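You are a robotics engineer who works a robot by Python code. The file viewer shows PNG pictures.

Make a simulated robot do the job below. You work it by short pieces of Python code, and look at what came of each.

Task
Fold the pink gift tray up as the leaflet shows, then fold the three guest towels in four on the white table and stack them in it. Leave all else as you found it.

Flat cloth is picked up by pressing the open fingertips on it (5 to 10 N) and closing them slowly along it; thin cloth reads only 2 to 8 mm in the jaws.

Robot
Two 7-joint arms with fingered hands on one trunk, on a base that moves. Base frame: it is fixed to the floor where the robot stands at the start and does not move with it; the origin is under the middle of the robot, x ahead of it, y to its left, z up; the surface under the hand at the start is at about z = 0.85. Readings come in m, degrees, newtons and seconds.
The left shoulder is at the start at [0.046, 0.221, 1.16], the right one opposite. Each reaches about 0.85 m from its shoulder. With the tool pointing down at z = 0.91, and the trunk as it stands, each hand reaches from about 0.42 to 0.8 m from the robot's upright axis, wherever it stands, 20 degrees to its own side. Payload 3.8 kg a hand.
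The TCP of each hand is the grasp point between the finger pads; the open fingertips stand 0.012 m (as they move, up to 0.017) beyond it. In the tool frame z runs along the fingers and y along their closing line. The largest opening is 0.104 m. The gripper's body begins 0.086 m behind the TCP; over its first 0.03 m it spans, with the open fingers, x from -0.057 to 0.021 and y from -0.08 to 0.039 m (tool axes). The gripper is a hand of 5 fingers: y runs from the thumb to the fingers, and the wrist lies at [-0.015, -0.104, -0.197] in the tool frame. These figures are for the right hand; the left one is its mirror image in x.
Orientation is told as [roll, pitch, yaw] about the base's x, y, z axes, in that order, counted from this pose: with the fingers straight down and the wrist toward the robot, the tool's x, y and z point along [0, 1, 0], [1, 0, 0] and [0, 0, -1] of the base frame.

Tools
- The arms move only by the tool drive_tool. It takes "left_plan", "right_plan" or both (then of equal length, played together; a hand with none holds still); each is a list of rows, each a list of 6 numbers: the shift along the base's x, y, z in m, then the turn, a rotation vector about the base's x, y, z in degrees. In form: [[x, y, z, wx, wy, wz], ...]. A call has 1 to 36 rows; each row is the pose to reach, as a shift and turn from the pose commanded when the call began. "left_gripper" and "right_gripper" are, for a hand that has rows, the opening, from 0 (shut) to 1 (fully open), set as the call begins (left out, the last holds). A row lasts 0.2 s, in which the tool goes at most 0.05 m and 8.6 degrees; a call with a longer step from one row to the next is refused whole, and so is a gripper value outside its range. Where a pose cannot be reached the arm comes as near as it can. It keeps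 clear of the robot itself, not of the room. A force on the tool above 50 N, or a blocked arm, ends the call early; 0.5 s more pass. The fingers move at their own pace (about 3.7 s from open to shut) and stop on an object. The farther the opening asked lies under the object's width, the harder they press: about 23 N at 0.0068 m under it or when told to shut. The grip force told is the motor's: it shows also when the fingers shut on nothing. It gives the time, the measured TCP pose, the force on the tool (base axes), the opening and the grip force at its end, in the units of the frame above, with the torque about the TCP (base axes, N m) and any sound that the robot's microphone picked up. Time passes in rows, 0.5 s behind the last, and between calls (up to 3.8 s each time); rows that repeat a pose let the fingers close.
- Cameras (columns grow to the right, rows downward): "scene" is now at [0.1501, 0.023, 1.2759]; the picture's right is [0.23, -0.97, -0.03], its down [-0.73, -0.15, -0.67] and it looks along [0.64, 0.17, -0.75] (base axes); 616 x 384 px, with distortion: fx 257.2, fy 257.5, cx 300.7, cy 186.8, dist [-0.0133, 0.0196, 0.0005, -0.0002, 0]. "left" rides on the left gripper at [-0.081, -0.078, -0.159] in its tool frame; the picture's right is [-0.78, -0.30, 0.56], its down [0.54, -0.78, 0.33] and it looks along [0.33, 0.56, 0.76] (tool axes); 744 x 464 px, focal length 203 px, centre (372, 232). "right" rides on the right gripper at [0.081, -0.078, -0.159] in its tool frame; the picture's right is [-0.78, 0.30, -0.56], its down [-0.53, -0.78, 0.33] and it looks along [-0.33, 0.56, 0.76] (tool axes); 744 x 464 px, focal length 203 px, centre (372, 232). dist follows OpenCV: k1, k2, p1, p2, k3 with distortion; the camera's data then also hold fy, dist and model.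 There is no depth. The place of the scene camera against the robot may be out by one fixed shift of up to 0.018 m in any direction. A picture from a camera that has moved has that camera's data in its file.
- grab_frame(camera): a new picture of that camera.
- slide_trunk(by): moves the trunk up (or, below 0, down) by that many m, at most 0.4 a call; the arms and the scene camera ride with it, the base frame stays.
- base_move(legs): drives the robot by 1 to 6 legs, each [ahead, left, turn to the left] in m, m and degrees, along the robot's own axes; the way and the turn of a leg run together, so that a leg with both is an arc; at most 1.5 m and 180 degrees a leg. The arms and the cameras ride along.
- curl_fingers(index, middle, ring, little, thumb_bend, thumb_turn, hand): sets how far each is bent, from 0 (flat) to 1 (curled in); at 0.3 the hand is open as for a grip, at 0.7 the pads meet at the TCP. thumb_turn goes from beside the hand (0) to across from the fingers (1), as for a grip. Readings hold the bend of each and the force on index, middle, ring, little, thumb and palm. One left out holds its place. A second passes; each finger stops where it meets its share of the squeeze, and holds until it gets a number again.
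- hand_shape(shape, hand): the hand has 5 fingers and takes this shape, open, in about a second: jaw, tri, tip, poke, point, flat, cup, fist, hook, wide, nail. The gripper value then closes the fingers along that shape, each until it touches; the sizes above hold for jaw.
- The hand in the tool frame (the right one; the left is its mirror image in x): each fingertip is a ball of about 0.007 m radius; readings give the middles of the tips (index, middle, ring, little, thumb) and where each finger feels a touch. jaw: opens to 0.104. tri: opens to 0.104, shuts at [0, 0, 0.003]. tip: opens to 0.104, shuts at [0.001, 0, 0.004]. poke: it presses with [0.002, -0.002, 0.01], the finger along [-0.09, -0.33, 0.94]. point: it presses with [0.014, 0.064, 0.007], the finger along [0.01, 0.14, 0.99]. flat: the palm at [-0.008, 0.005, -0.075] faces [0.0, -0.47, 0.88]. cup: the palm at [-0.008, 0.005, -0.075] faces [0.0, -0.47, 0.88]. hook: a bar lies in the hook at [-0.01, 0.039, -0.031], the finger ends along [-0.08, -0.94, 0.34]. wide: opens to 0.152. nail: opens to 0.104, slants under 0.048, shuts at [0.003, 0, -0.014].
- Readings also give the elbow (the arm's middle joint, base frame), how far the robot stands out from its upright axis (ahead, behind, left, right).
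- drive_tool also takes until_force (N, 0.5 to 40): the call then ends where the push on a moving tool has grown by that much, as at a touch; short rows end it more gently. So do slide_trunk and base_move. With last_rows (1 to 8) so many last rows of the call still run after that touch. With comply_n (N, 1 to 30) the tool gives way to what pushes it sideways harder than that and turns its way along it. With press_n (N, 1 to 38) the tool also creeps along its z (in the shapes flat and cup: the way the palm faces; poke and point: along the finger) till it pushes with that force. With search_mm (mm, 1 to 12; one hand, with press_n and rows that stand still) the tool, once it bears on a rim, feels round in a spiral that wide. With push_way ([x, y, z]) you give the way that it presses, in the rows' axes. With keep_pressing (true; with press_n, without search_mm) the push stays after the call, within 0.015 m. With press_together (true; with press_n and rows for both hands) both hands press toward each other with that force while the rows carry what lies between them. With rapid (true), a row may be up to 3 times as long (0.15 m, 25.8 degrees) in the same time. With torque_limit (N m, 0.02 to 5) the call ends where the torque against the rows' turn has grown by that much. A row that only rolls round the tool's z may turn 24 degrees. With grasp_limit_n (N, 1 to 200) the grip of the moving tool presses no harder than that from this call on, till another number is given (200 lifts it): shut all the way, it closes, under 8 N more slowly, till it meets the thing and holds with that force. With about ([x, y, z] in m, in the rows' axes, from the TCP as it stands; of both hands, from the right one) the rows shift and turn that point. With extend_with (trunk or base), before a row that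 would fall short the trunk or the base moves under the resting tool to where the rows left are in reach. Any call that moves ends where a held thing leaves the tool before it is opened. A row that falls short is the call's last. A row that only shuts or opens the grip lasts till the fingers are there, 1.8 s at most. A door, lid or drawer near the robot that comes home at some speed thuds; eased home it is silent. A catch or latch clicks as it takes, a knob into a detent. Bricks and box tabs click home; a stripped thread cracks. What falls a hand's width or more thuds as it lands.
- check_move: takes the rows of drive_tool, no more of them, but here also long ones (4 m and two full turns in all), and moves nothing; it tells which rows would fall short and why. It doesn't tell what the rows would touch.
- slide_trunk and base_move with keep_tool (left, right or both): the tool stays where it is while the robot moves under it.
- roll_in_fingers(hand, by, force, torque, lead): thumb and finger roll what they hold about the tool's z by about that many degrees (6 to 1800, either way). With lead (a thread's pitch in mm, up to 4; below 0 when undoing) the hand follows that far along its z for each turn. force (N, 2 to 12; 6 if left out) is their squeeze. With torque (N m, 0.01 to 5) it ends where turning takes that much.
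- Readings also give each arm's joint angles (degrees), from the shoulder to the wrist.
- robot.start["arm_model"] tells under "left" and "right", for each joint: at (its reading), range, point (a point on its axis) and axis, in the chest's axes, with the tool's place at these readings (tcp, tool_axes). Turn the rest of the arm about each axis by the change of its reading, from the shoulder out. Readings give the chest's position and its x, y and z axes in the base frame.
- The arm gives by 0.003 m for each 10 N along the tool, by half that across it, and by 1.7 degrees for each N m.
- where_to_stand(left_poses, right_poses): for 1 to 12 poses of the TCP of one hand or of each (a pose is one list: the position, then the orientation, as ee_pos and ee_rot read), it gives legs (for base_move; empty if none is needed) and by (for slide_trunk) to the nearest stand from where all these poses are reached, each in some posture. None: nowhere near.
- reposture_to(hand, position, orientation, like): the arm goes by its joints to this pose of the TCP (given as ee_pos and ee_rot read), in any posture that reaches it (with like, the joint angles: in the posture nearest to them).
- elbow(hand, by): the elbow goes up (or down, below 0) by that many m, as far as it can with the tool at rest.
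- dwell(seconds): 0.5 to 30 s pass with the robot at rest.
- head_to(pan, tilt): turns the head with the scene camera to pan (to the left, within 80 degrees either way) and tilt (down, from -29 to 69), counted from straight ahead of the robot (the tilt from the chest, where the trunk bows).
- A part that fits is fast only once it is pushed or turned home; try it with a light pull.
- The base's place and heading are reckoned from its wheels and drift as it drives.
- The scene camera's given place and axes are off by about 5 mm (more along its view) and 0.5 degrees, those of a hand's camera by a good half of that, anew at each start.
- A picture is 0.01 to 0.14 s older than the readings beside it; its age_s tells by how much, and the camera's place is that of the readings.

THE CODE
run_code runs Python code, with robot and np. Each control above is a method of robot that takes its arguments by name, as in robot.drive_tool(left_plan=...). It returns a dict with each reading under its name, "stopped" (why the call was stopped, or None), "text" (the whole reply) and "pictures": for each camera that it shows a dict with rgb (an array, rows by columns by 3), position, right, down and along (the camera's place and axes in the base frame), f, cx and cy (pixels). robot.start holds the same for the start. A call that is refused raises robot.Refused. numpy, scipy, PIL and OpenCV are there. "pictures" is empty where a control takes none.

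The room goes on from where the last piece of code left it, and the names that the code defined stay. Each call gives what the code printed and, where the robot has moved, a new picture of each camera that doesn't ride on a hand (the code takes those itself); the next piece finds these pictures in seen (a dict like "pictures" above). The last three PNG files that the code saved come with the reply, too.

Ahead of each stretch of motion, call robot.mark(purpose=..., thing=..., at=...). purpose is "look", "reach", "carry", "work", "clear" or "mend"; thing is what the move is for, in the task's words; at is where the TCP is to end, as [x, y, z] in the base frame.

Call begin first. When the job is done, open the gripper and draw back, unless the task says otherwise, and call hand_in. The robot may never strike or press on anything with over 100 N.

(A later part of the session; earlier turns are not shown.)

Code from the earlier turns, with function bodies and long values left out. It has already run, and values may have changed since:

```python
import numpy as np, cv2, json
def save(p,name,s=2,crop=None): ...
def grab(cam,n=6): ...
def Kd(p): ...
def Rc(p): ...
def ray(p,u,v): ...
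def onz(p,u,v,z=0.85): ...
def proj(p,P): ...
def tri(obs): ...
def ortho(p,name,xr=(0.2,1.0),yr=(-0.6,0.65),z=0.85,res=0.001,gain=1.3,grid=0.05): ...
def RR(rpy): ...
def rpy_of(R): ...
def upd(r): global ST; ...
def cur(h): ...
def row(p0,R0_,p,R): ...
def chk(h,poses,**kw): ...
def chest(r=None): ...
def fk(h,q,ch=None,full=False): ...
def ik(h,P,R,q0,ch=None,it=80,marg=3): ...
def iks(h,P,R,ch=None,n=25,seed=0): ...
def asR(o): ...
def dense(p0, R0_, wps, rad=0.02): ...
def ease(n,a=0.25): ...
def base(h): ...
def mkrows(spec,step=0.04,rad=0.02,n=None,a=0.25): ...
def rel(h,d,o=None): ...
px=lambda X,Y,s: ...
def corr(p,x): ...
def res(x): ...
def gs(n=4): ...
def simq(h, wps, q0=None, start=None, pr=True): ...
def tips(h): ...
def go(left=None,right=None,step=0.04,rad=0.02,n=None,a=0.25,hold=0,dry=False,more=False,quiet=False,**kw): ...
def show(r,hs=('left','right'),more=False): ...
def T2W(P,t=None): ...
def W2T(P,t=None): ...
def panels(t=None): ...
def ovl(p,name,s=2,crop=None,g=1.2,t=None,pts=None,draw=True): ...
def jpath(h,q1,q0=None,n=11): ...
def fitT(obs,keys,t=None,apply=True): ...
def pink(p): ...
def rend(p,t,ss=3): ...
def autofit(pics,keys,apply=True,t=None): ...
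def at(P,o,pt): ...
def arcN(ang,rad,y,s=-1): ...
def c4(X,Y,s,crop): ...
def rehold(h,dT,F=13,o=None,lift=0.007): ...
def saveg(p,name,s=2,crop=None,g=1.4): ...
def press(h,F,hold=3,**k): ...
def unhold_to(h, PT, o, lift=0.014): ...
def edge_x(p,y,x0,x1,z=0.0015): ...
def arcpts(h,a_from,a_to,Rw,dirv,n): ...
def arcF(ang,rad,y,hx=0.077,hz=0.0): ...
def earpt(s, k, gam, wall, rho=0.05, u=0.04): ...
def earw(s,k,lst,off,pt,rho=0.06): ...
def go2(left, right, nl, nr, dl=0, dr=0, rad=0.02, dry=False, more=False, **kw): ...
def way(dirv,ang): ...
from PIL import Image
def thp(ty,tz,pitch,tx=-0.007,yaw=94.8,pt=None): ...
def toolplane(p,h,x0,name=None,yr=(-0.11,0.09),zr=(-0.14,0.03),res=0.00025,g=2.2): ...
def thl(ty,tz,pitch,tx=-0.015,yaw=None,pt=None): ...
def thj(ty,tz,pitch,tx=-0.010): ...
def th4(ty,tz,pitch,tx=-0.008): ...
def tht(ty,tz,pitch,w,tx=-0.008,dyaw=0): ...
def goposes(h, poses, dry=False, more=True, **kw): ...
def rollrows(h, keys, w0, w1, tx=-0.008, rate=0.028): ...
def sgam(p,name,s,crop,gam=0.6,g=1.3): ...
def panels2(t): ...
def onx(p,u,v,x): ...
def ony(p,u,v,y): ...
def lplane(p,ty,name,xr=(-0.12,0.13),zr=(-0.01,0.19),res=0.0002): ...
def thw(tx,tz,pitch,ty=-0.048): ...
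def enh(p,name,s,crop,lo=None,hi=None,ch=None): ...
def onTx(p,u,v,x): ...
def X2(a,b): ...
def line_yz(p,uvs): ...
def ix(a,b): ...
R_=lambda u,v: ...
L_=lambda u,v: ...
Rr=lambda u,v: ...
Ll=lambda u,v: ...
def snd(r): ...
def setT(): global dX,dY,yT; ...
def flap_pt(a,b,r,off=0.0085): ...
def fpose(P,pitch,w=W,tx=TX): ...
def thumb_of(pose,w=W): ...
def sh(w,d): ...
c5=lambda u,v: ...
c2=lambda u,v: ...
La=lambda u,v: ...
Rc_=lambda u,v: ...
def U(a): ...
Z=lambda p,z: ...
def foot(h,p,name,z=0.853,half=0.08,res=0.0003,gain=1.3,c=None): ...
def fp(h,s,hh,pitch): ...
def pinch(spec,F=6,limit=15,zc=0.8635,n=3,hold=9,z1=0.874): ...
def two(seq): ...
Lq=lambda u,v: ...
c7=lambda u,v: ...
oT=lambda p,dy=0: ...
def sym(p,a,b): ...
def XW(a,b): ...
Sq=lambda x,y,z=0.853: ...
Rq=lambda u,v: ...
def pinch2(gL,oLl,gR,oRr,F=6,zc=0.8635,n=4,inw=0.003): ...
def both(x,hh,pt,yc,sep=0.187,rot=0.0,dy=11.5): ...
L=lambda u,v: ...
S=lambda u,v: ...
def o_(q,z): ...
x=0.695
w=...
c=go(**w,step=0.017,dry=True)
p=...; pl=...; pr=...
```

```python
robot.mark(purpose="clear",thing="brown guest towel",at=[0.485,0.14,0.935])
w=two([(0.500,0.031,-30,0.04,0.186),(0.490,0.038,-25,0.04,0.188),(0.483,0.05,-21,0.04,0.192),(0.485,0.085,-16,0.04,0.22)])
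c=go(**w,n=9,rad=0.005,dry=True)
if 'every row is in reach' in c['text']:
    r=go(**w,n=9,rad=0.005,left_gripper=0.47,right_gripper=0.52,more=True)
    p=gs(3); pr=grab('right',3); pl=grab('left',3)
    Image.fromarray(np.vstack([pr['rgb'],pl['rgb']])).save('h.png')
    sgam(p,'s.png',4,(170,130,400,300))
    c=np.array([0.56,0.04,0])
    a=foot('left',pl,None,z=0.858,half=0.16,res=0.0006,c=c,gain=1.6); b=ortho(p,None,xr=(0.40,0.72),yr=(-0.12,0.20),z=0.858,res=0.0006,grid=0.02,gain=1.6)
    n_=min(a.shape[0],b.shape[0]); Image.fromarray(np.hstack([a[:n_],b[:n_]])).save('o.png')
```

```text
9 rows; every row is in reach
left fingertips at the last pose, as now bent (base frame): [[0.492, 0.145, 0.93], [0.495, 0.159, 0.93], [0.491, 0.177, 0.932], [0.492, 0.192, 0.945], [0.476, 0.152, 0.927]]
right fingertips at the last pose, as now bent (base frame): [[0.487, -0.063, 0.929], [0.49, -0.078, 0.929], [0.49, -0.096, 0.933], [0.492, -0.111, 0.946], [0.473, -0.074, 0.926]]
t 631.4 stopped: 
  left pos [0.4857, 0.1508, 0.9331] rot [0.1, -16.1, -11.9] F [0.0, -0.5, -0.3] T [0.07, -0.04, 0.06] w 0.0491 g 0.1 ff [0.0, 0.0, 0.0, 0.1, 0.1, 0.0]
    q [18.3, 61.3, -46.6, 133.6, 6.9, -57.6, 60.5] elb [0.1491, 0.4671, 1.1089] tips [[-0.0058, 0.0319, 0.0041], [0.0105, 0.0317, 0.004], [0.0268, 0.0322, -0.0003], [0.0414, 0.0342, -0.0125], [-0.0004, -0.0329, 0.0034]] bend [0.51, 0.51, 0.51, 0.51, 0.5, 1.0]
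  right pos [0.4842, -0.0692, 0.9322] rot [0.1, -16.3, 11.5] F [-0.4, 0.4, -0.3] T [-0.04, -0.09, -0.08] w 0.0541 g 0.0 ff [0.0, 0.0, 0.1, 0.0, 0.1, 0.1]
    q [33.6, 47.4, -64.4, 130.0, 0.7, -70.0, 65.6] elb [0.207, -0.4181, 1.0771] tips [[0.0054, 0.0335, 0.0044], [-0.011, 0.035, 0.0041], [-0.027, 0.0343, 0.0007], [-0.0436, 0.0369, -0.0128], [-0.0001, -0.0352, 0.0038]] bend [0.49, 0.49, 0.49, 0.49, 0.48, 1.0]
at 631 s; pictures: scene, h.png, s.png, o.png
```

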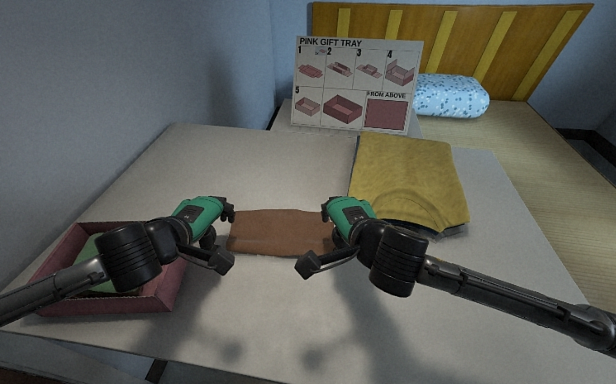

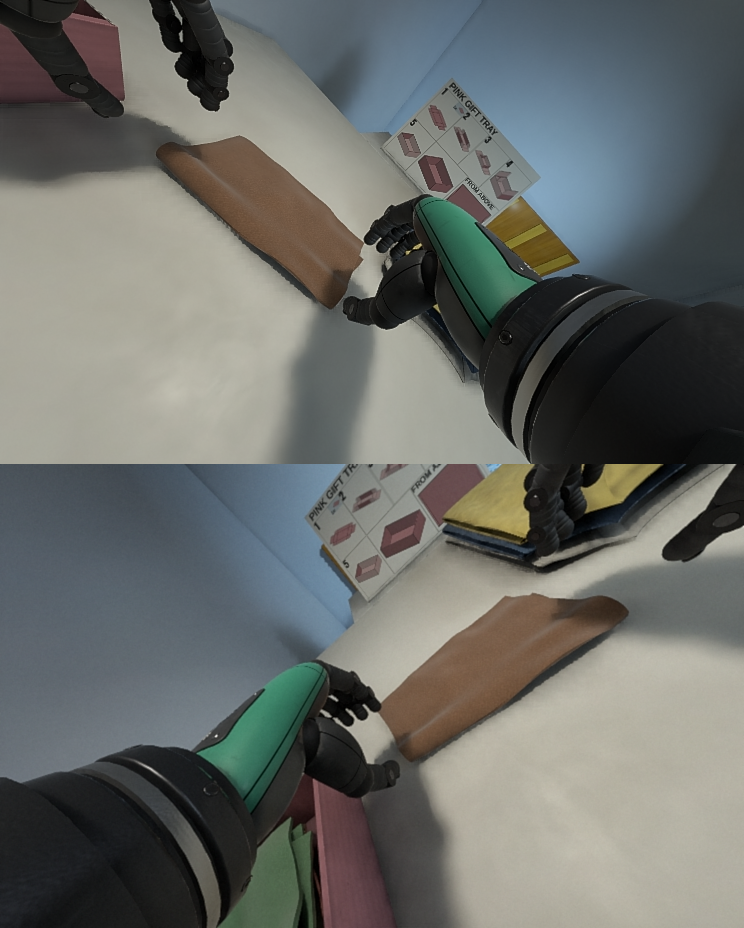

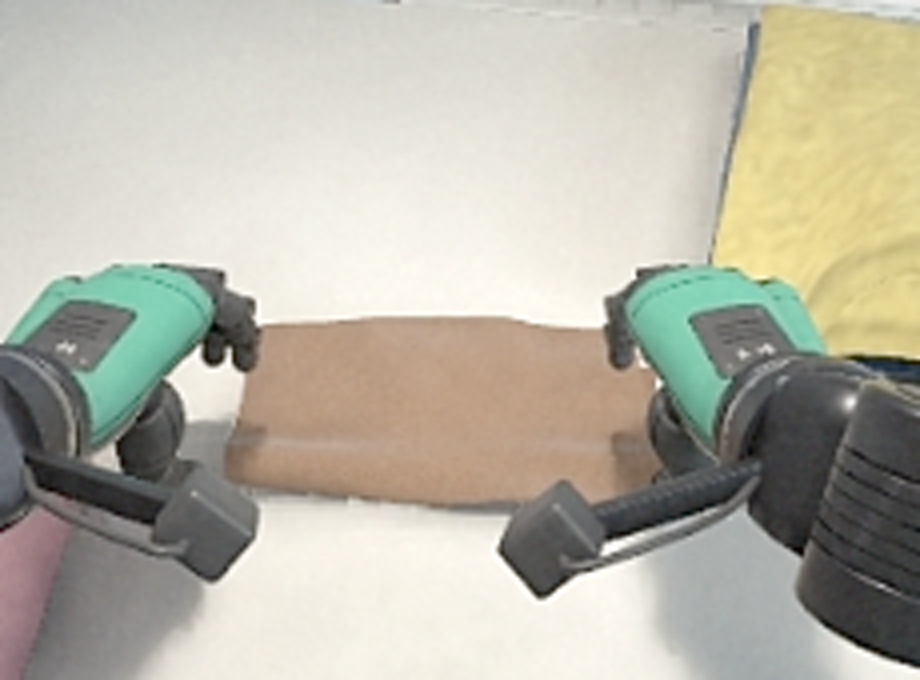

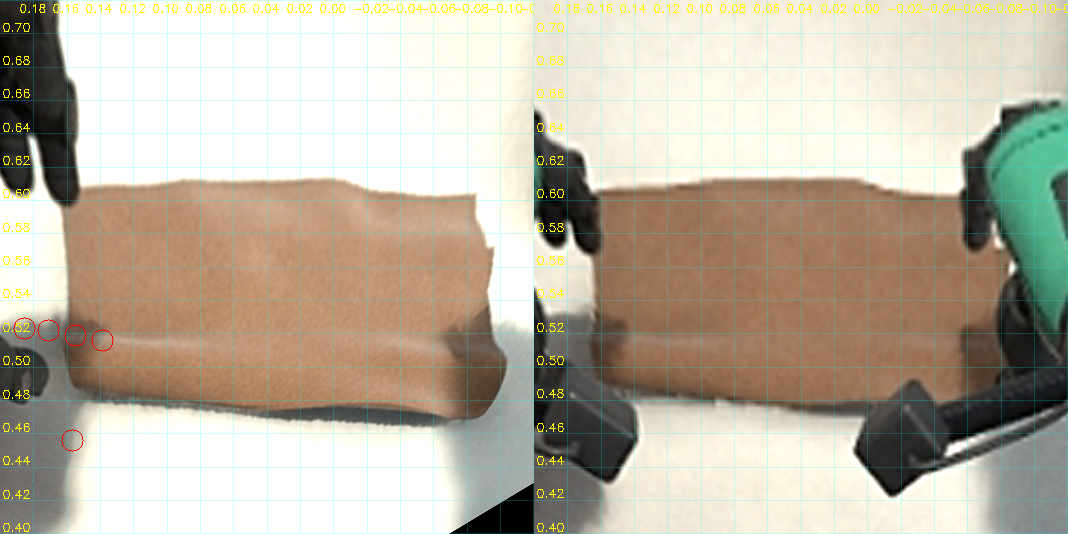

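```python
pr=grab('right',6); pl=grab('left',6); p=gs(6)
sgam(pr,'r.png',4,(140,110,400,330),gam=0.6,g=1.2); sgam(pl,'l.png',4,(370,110,650,320),gam=0.6,g=1.2)
c=np.array([0.56,0.04,0])
foot('right',pr,'o.png',z=0.856,half=0.16,res=0.0004,c=c,gain=1.6)
```

```text
at 631 s; pictures: r.png, l.png, o.png
```

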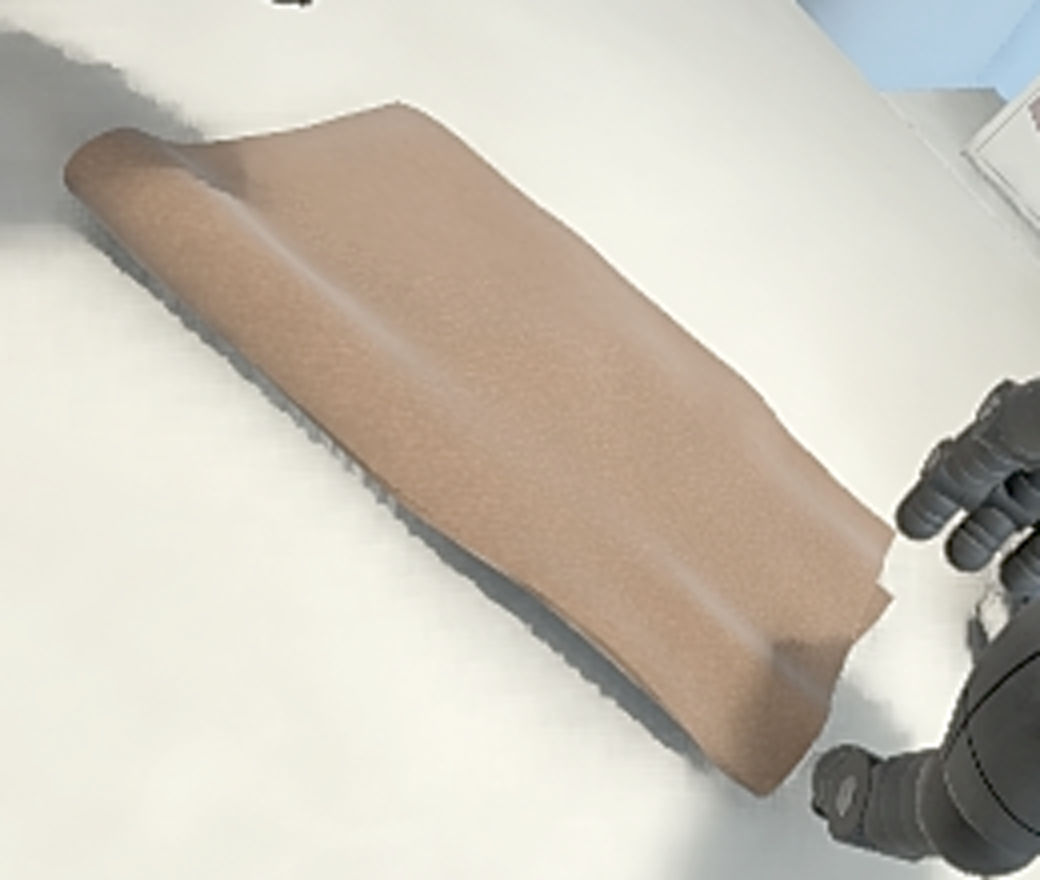

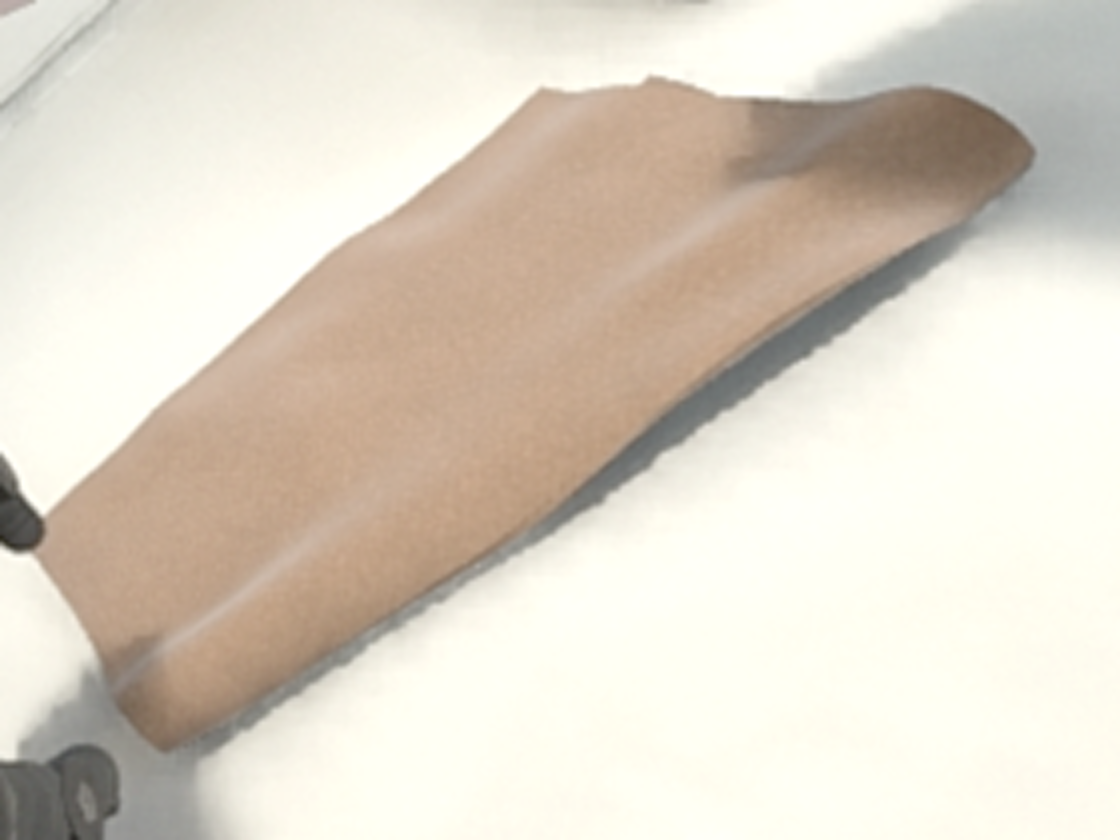

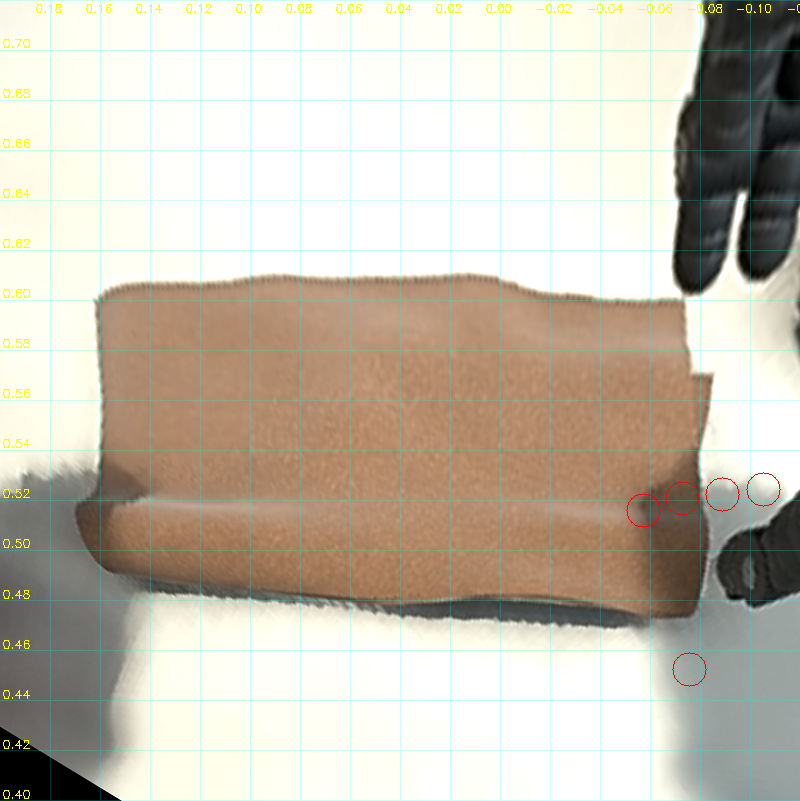

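```python
g=np.array([0.526,0.028,0]); oF=[0,-0.5,-93]
robot.mark(purpose="reach",thing="brown guest towel: middle of the folded strip",at=[0.526,0.028,0.866])
wl=[(np.array([0.51,0.11,0.945]),[0,-8,-50]),(Z(g+[0,0.01,0],0.92),[0,-1.5,-88]),(Z(g,0.893),oF)]
wr=[(np.array([0.485,-0.13,0.975]),[0,-16,11]),(np.array([0.52,-0.28,1.0]),[0,-15,10])]
x=go2(wl,wr,nl=15,nr=10,dl=0,rad=0.02,dry=True)
if 'every row is in reach' in x['text']:
    r=go2(wl,wr,nl=15,nr=10,dl=0,rad=0.02,more=True)
    p=gs(3); pr=grab('right',3); pl=grab('left',3)
    Image.fromarray(np.vstack([pr['rgb'],pl['rgb']])).save('h.png')
    c=np.array([0.54,0.04,0])
    a=foot('left',pl,None,z=0.858,half=0.16,res=0.0006,c=c,gain=1.6); b=foot('left',p,None,z=0.858,half=0.16,res=0.0006,c=c,gain=1.6)
    Image.fromarray(np.hstack([a,b])).save('o.png')
```

```text
max step 0.017 6.5
max step 0.027 0.2
every row is in reach
left fingertips at the last pose, as now bent (base frame): [[0.519, -0.004, 0.887], [0.536, -0.005, 0.887], [0.552, -0.005, 0.891], [0.567, -0.008, 0.903], [0.529, 0.061, 0.888]]
right fingertips at the last pose, as now bent (base frame): [[0.552, -0.267, 1.003], [0.555, -0.284, 1.003], [0.558, -0.3, 1.007], [0.559, -0.316, 1.019], [0.487, -0.285, 0.986]]
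t 634.9 stopped: 
  left pos [0.5274, 0.028, 0.891] rot [0.0, -0.5, -93.4] F [0.3, -0.4, -0.2] T [0.06, 0.04, -0.01] w 0.0491 g 0.1 ff [0.1, 0.1, 0.0, 0.1, 0.1, 0.0]
    q [55.3, 31.8, -65.7, 84.1, 88.7, -64.8, -54.4] elb [0.3022, 0.351, 1.108] tips [[-0.0058, 0.0319, 0.0041], [0.0105, 0.0317, 0.004], [0.0268, 0.0322, -0.0003], [0.0414, 0.0342, -0.0125], [-0.0004, -0.0329, 0.0034]] bend [0.51, 0.51, 0.51, 0.51, 0.5, 1.0]
  right pos [0.5203, -0.2789, 0.9986] rot [-0.2, -15.5, 10.2] F [-0.4, 0.5, -0.3] T [-0.04, -0.07, -0.07] w 0.0541 g 0.0 ff [0.1, 0.0, 0.0, 0.0, 0.0, 0.0]
    q [33.5, 88.3, -49.1, 129.7, 33.4, -37.8, 57.7] elb [0.1159, -0.5121, 1.24] tips [[0.0054, 0.0335, 0.0044], [-0.011, 0.035, 0.0041], [-0.027, 0.0343, 0.0007], [-0.0436, 0.0369, -0.0128], [-0.0001, -0.0352, 0.0038]] bend [0.49, 0.49, 0.49, 0.49, 0.48, 1.0]
at 635 s; pictures: scene, h.png, o.png
```

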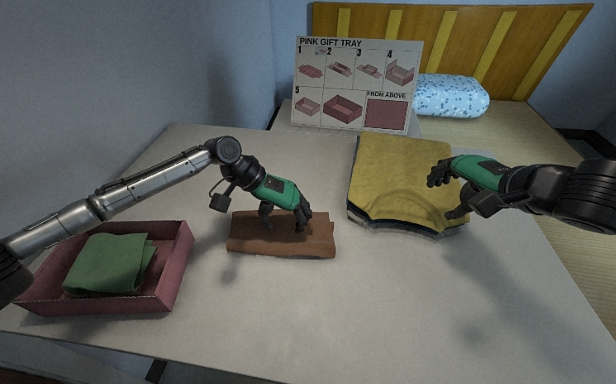

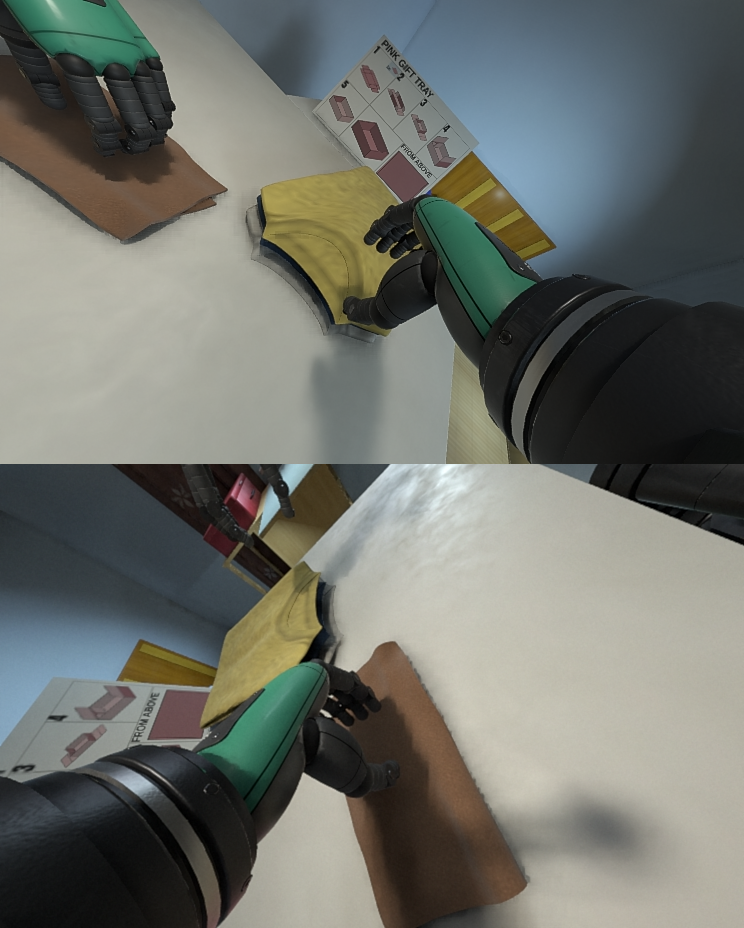

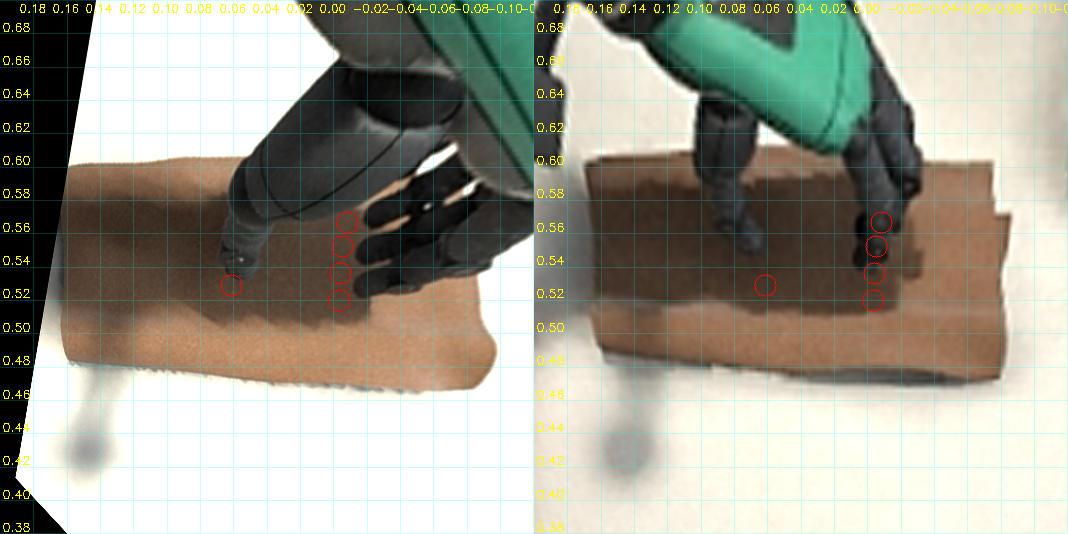

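```python
r=pinch({'left':(g,oF)},F=7,zc=0.866,z1=0.878,n=3,hold=8)
robot.mark(purpose="work",thing="brown guest towel: second fold",at=[0.615,0.125,0.88])
wl=[(np.array([0.526,0.008,0.93]),[0,-2,-93]),(np.array([0.531,-0.028,0.996]),[0,-3.5,-92]),(np.array([0.568,-0.04,0.999]),[0,-4,-90])]
r=go(left=wl,step=0.02,rad=0.015,more=True)
p=gs(3); pr=grab('right',3); pl=grab('left',3)
Image.fromarray(np.vstack([pr['rgb'],pl['rgb']])).save('h.png')
sgam(p,'s.png',4,(200,100,430,270))
```

```text
t 636.9 stopped: 
  left pos [0.528, 0.0278, 0.8683] rot [0.4, -0.5, -93.3] F [-0.2, 0.4, 7.1] T [-0.03, 0.03, -0.05] w 0.0473 g 0.1 ff [0.1, 0.0, 0.1, 0.0, 0.0, 0.1]
  * left_mean force [0.03, 0.05, 7.38]
  * right_mean force [-0.37, 0.52, -0.29]
t 640.8 stopped: 
  left pos [0.5278, 0.0279, 0.8683] rot [0.4, -0.4, -93.2] F [0.6, 0.2, 6.7] T [0.07, 0.03, -0.01] w 0.0 g 15.0 ff [0.2, 0.0, 0.0, 0.0, 0.0, 0.0]
  * left_mean force [0.57, -0.12, 6.64]
  * right_mean force [-0.31, 0.5, -0.21]
t 643.4 stopped: 
  left pos [0.5692, -0.04, 0.9967] rot [0.0, -3.7, -90.2] F [0.1, -0.2, -0.4] T [0.04, 0.01, 0.0] w 0.0 g 15.1 ff [0.0, 0.0, 0.0, 0.0, 0.0, 0.0]
    q [66.2, 20.7, -62.3, 76.6, 89.7, -70.1, -45.3] elb [0.3451, 0.299, 1.1439] tips [[-0.0079, 0.0054, 0.0051], [0.0113, 0.0073, 0.0034], [0.0278, -0.0002, 0.0], [0.0434, 0.0016, -0.0117], [0.0008, -0.0125, 0.0037]] bend [0.68, 0.7, 0.72, 0.72, 0.67, 1.0]
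at 644 s; pictures: scene, h.png, s.png
```

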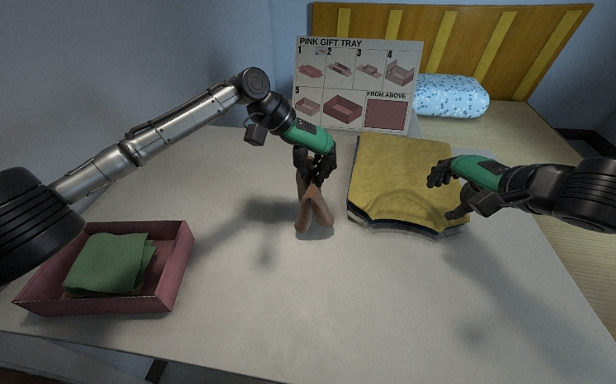

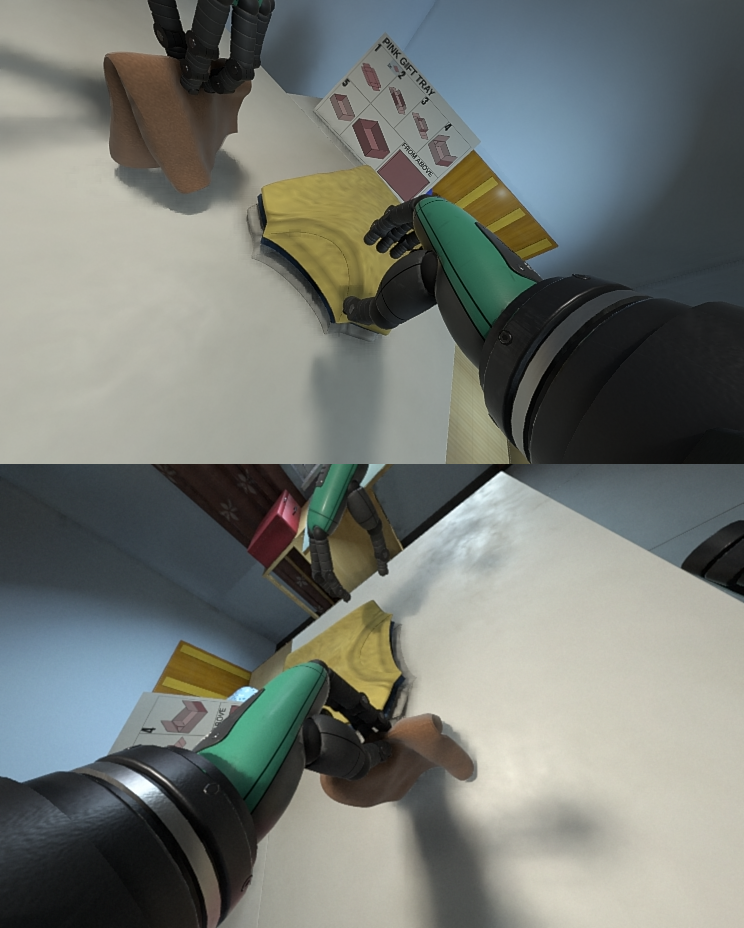

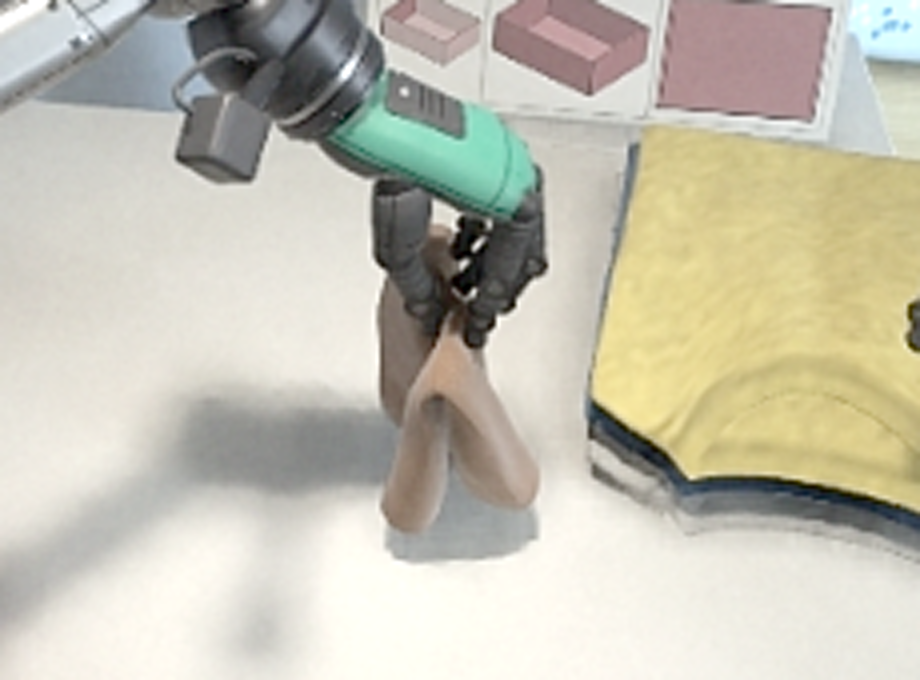

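```python
h0=np.array([0.568,-0.04,0])
wp=[(h0+[0.007,0.024,0.962],[0,-6,-90]),(h0+[0.027,0.089,0.905],[0,-14,-90]),(h0+[0.038,0.124,0.884],[0,-20,-90]),(h0+[0.049,0.162,0.880],[0,-24,-90])]
r=go(left=wp,step=0.016,more=True)
p=gs(3)
sgam(p,'s.png',4,(190,110,400,270))
pr=grab('right',3); pl=grab('left',3)
Image.fromarray(np.vstack([pr['rgb'],pl['rgb']])).save('h.png')
ortho(p,'o.png',xr=(0.42,0.80),yr=(-0.15,0.25),z=0.858,res=0.0005)
```

```text
t 648.8 stopped: 
  left pos [0.618, 0.123, 0.8776] rot [0.3, -23.7, -90.1] F [0.3, -0.8, 0.2] T [0.0, 0.0, 0.0] w 0.0 g 14.9 ff [0.1, 0.0, 0.1, 0.0, 0.0, 0.1]
    q [53.6, 23.3, -44.8, 40.7, 109.6, -78.1, -96.5] elb [0.314, 0.317, 1.1] tips [[-0.0083, 0.0055, 0.0052], [0.0113, 0.0073, 0.0034], [0.0278, -0.0002, 0.0], [0.0434, 0.0016, -0.0117], [0.0004, -0.0121, 0.0036]] bend [0.67, 0.7, 0.72, 0.72, 0.67, 1.0]
at 649 s; pictures: scene, s.png, h.png, o.png
```

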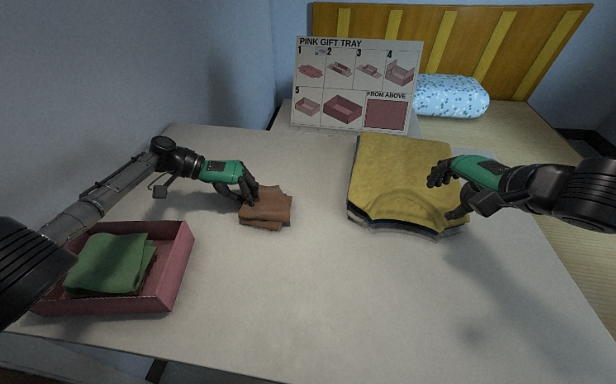

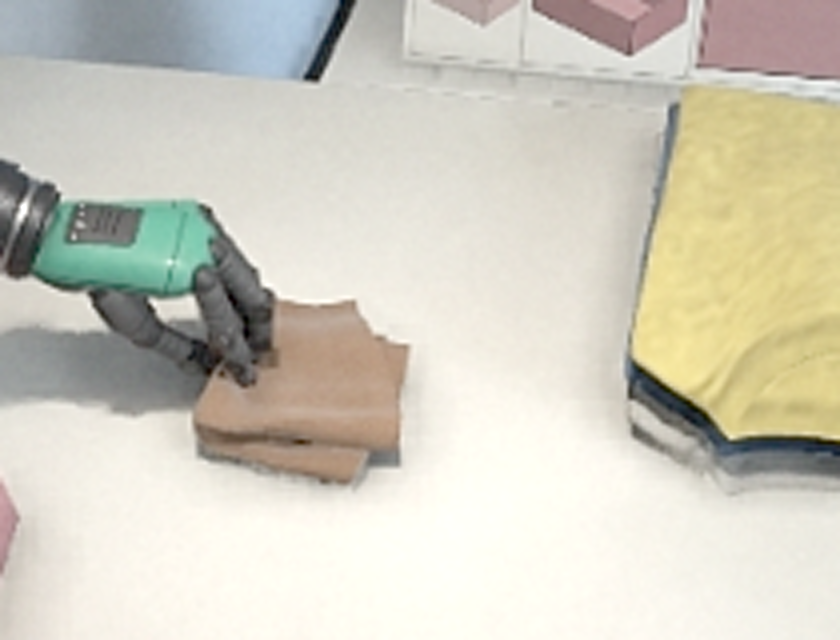

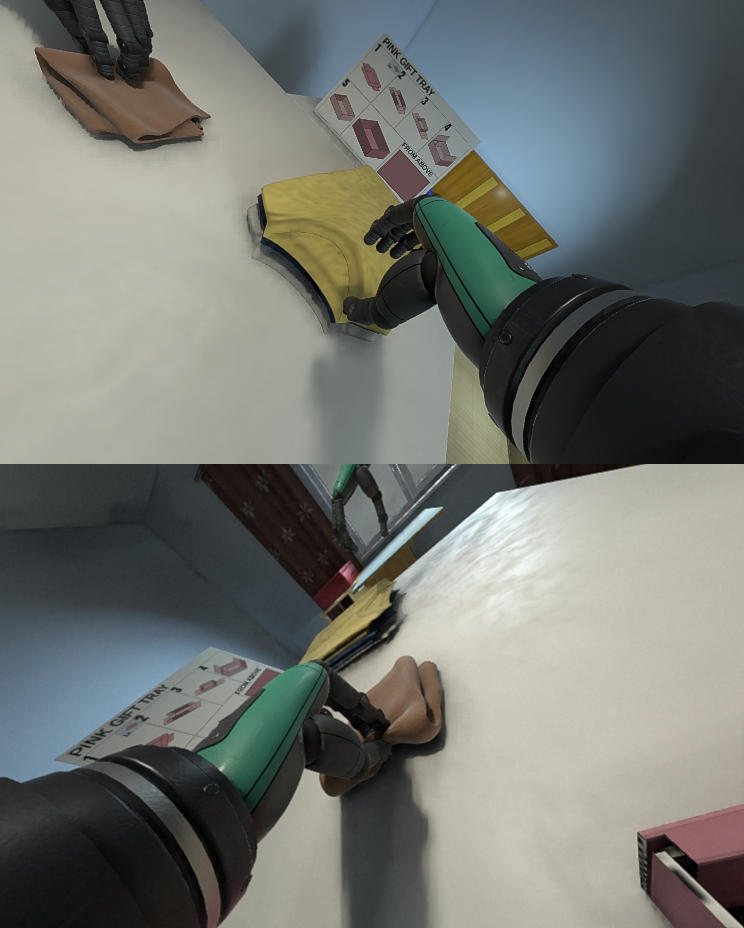

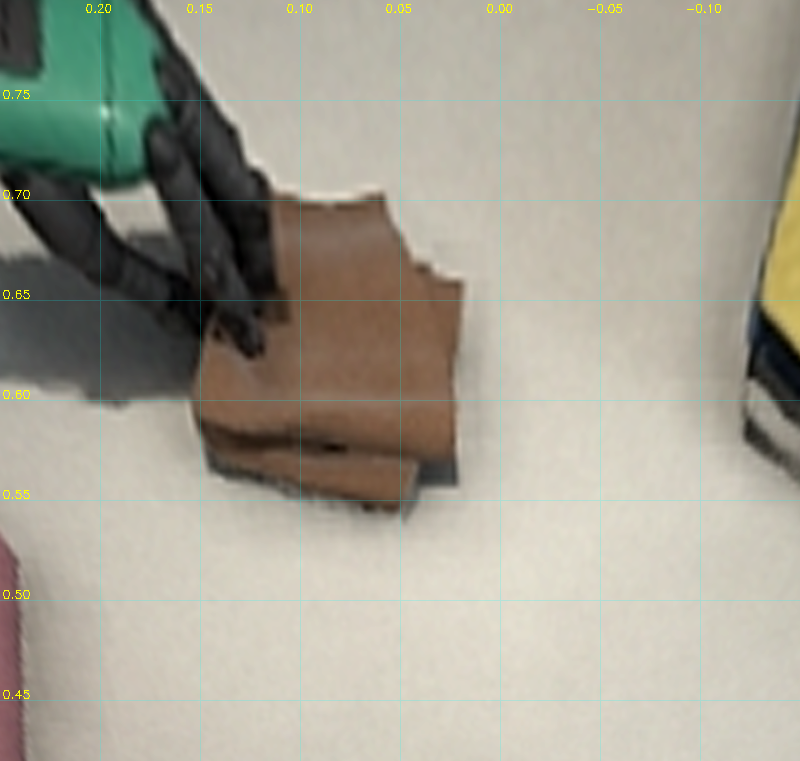

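```python
robot.mark(purpose="clear",thing="brown guest towel",at=[0.617,0.180,0.925])
c0=np.array([0.617,0.122,0])
seq=[(0.002,0.880,-23),(0.006,0.880,-21),(0.010,0.880,-18),(0.014,0.880,-15),(0.019,0.880,-12),(0.025,0.881,-9),(0.033,0.882,-6),(0.042,0.883,-4),(0.050,0.888,-2),(0.056,0.903,-1),(0.058,0.925,0)]
r=goposes('left',[(c0+[0,a,b],[0,c,-90]) for a,b,c in seq],left_gripper=0.42)
p=gs(5)
sgam(p,'s.png',8,(210,165,320,250))
pr=grab('right',5); pl=grab('left',5)
sgam(pr,'r.png',4,(0,10,250,180))
a=ortho(p,None,xr=(0.48,0.76),yr=(-0.04,0.24),z=0.865,res=0.0005,grid=0.02)
b=foot('left',pl,None,z=0.865,half=0.14,res=0.0005,c=np.array([0.62,0.10,0]))
Image.fromarray(np.hstack([a[:560,:560],b[:560,:560]])).save('o.png')
```

```text
t 651.4 stopped: 
  left pos [0.618, 0.1801, 0.9223] rot [0.3, 0.2, -90.1] F [0.1, -0.4, -0.5] T [0.06, 0.02, 0.0] w 0.0442 g 0.1 ff [0.0, 0.0, 0.1, 0.1, 0.0, 0.0]
    q [61.2, 34.0, -55.9, 60.0, 95.9, -78.4, -75.6] elb [0.3131, 0.3641, 1.1379] tips [[-0.0054, 0.0286, 0.0037], [0.0099, 0.0287, 0.0041], [0.0263, 0.0291, -0.0006], [0.0423, 0.0312, -0.0116], [-0.0003, -0.0299, 0.0024]] bend [0.53, 0.53, 0.53, 0.53, 0.52, 1.0]
at 651 s; pictures: scene, s.png, r.png, o.png
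```

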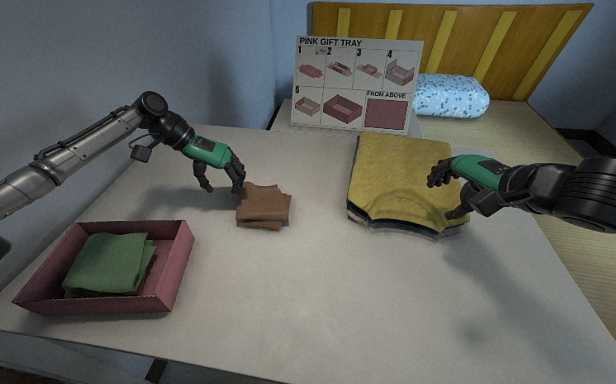

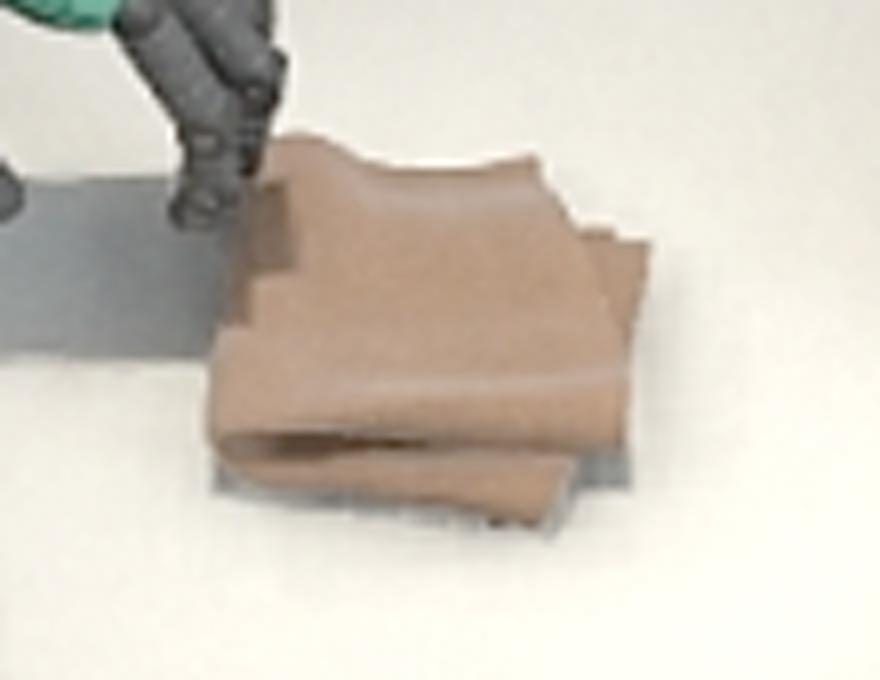

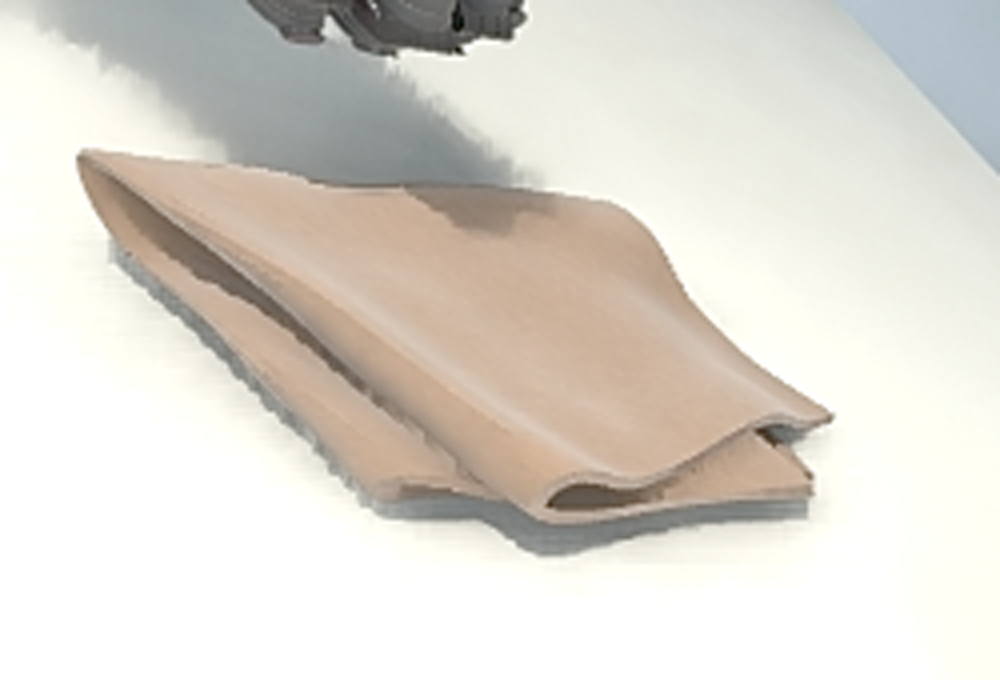

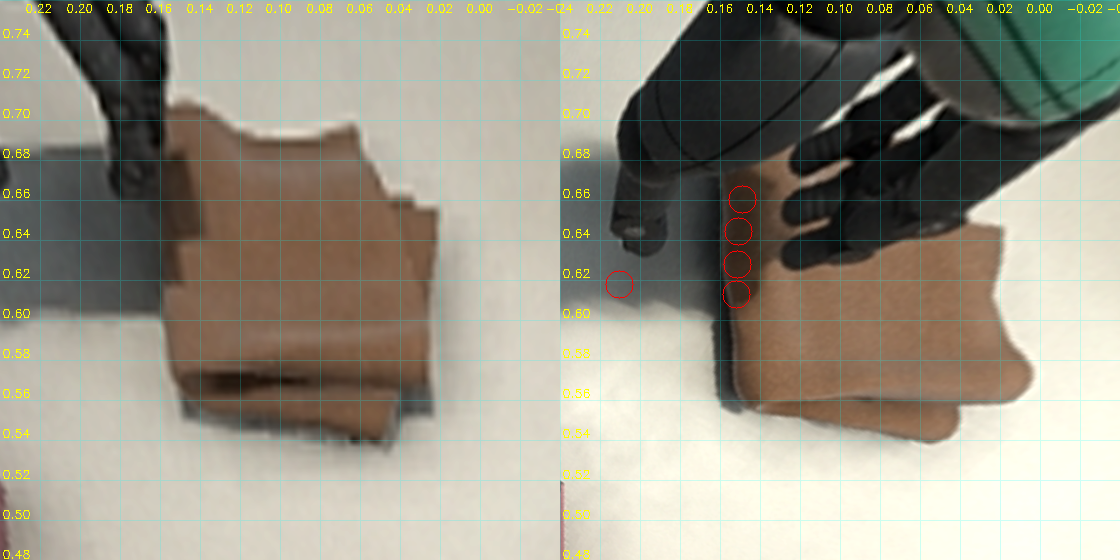

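```python
S=lambda u,v:(p,(210+(u+0.5)/8-0.5,165+(v+0.5)/8-0.5)); Rr=lambda u,v:(pr,((u+0.5)/4-0.5,10+(v+0.5)/4-0.5))
for nm,a,b in [('top',S(538,156),Rr(833,416)),('2nd',S(651,241),Rr(812,486)),('3rd',S(612,230),Rr(812,474)),('toploop',S(622,440),Rr(545,508)),('botloop',S(550,520),Rr(375,495)),('crease near',S(214,440),Rr(80,155)),('crease far',S(285,135),Rr(615,205))]:
    print(nm,XW(a,b))
sgam(pr,'r.png',10,(150,85,230,150))
sgam(pl,'l.png',5,(330,140,470,330))
```

```text
top (array([0.719 , 0.0649, 0.8424]), np.float64(0.0025))
2nd (array([0.6646, 0.0216, 0.8541]), np.float64(0.0023))
3rd (array([0.6801, 0.0361, 0.8439]), np.float64(0.0021))
toploop (array([0.5777, 0.0277, 0.8571]), np.float64(0.0003))
botloop (array([0.5526, 0.0488, 0.849 ]), np.float64(0.0008))
crease near (array([0.5716, 0.1517, 0.8652]), np.float64(0.0012))
crease far (array([0.7043, 0.1511, 0.8663]), np.float64(0.0026))
at 651 s; pictures: r.png, l.png
```

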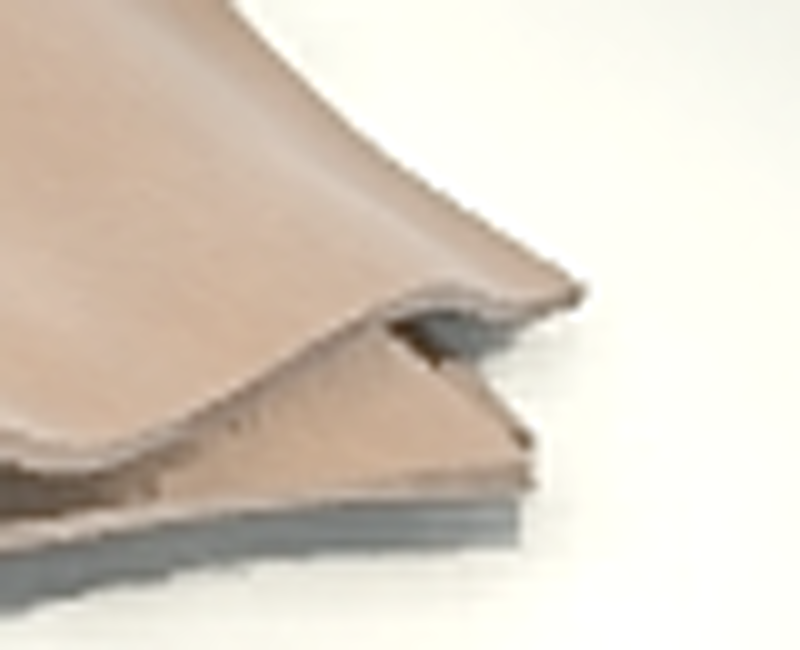

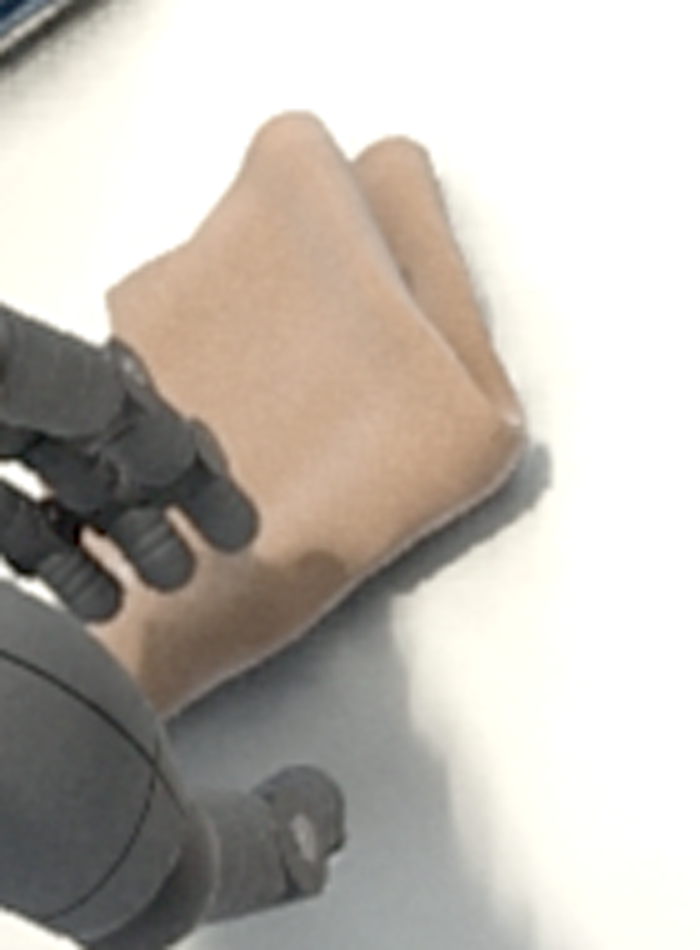

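```python
oC=[0,-26,-52]
th=np.array([-0.0003,-0.0299,0.0024])
def TH(P,o=oC): return np.array(P)-asR(o)@th
robot.mark(purpose="mend",thing="brown guest towel: top layer's corner",at=[float(v) for v in TH([0.683,0.045,0.862])])
wl=[(TH([0.675,0.13,0.915],[0,-16,-68]),[0,-16,-68]),(TH([0.696,0.077,0.882]),oC)]
x=go(left=wl,n=10,dry=True)
if 'every row is in reach' in x['text']:
    r=go(left=wl,n=10,more=True)
    p=gs(5); pr=grab('right',5); pl=grab('left',5)
    sgam(pr,'r.png',4,(60,0,290,170))
    c=np.array([0.66,0.07,0])
    a=foot('left',p,None,z=0.854,half=0.09,res=0.00035,c=c); b=foot('left',pl,None,z=0.854,half=0.09,res=0.00035,c=c)
    Image.fromarray(np.hstack([a,b])).save('o.png')
    print(tips('left').round(4))
```

```text
10 rows; every row is in reach
left fingertips at the last pose, as now bent (base frame): [[0.725, 0.031, 0.904], [0.739, 0.042, 0.904], [0.75, 0.053, 0.907], [0.761, 0.065, 0.919], [0.697, 0.077, 0.879]]
t 653.8 stopped: 
  left pos [0.7133, 0.0569, 0.8946] rot [0.0, -26.0, -51.9] F [0.0, -0.3, -0.2] T [0.04, -0.02, 0.03] w 0.0442 g 0.0 ff [0.0, 0.1, 0.0, 0.0, 0.0, 0.1]
    q [49.9, 21.7, -48.2, 55.7, 96.4, -35.6, -59.3] elb [0.3049, 0.308, 1.081] tips [[-0.0054, 0.0286, 0.0037], [0.0099, 0.0287, 0.0041], [0.0263, 0.0291, -0.0006], [0.0423, 0.0312, -0.0116], [-0.0003, -0.0299, 0.0024]] bend [0.53, 0.53, 0.53, 0.53, 0.52, 1.0]
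[[0.7259 0.0321 0.9038]
 [0.7381 0.0413 0.9035]
 [0.75   0.0528 0.9079]
 [0.7608 0.0649 0.9187]
 [0.6971 0.077  0.8793]]
at 654 s; pictures: scene, r.png, o.png
```

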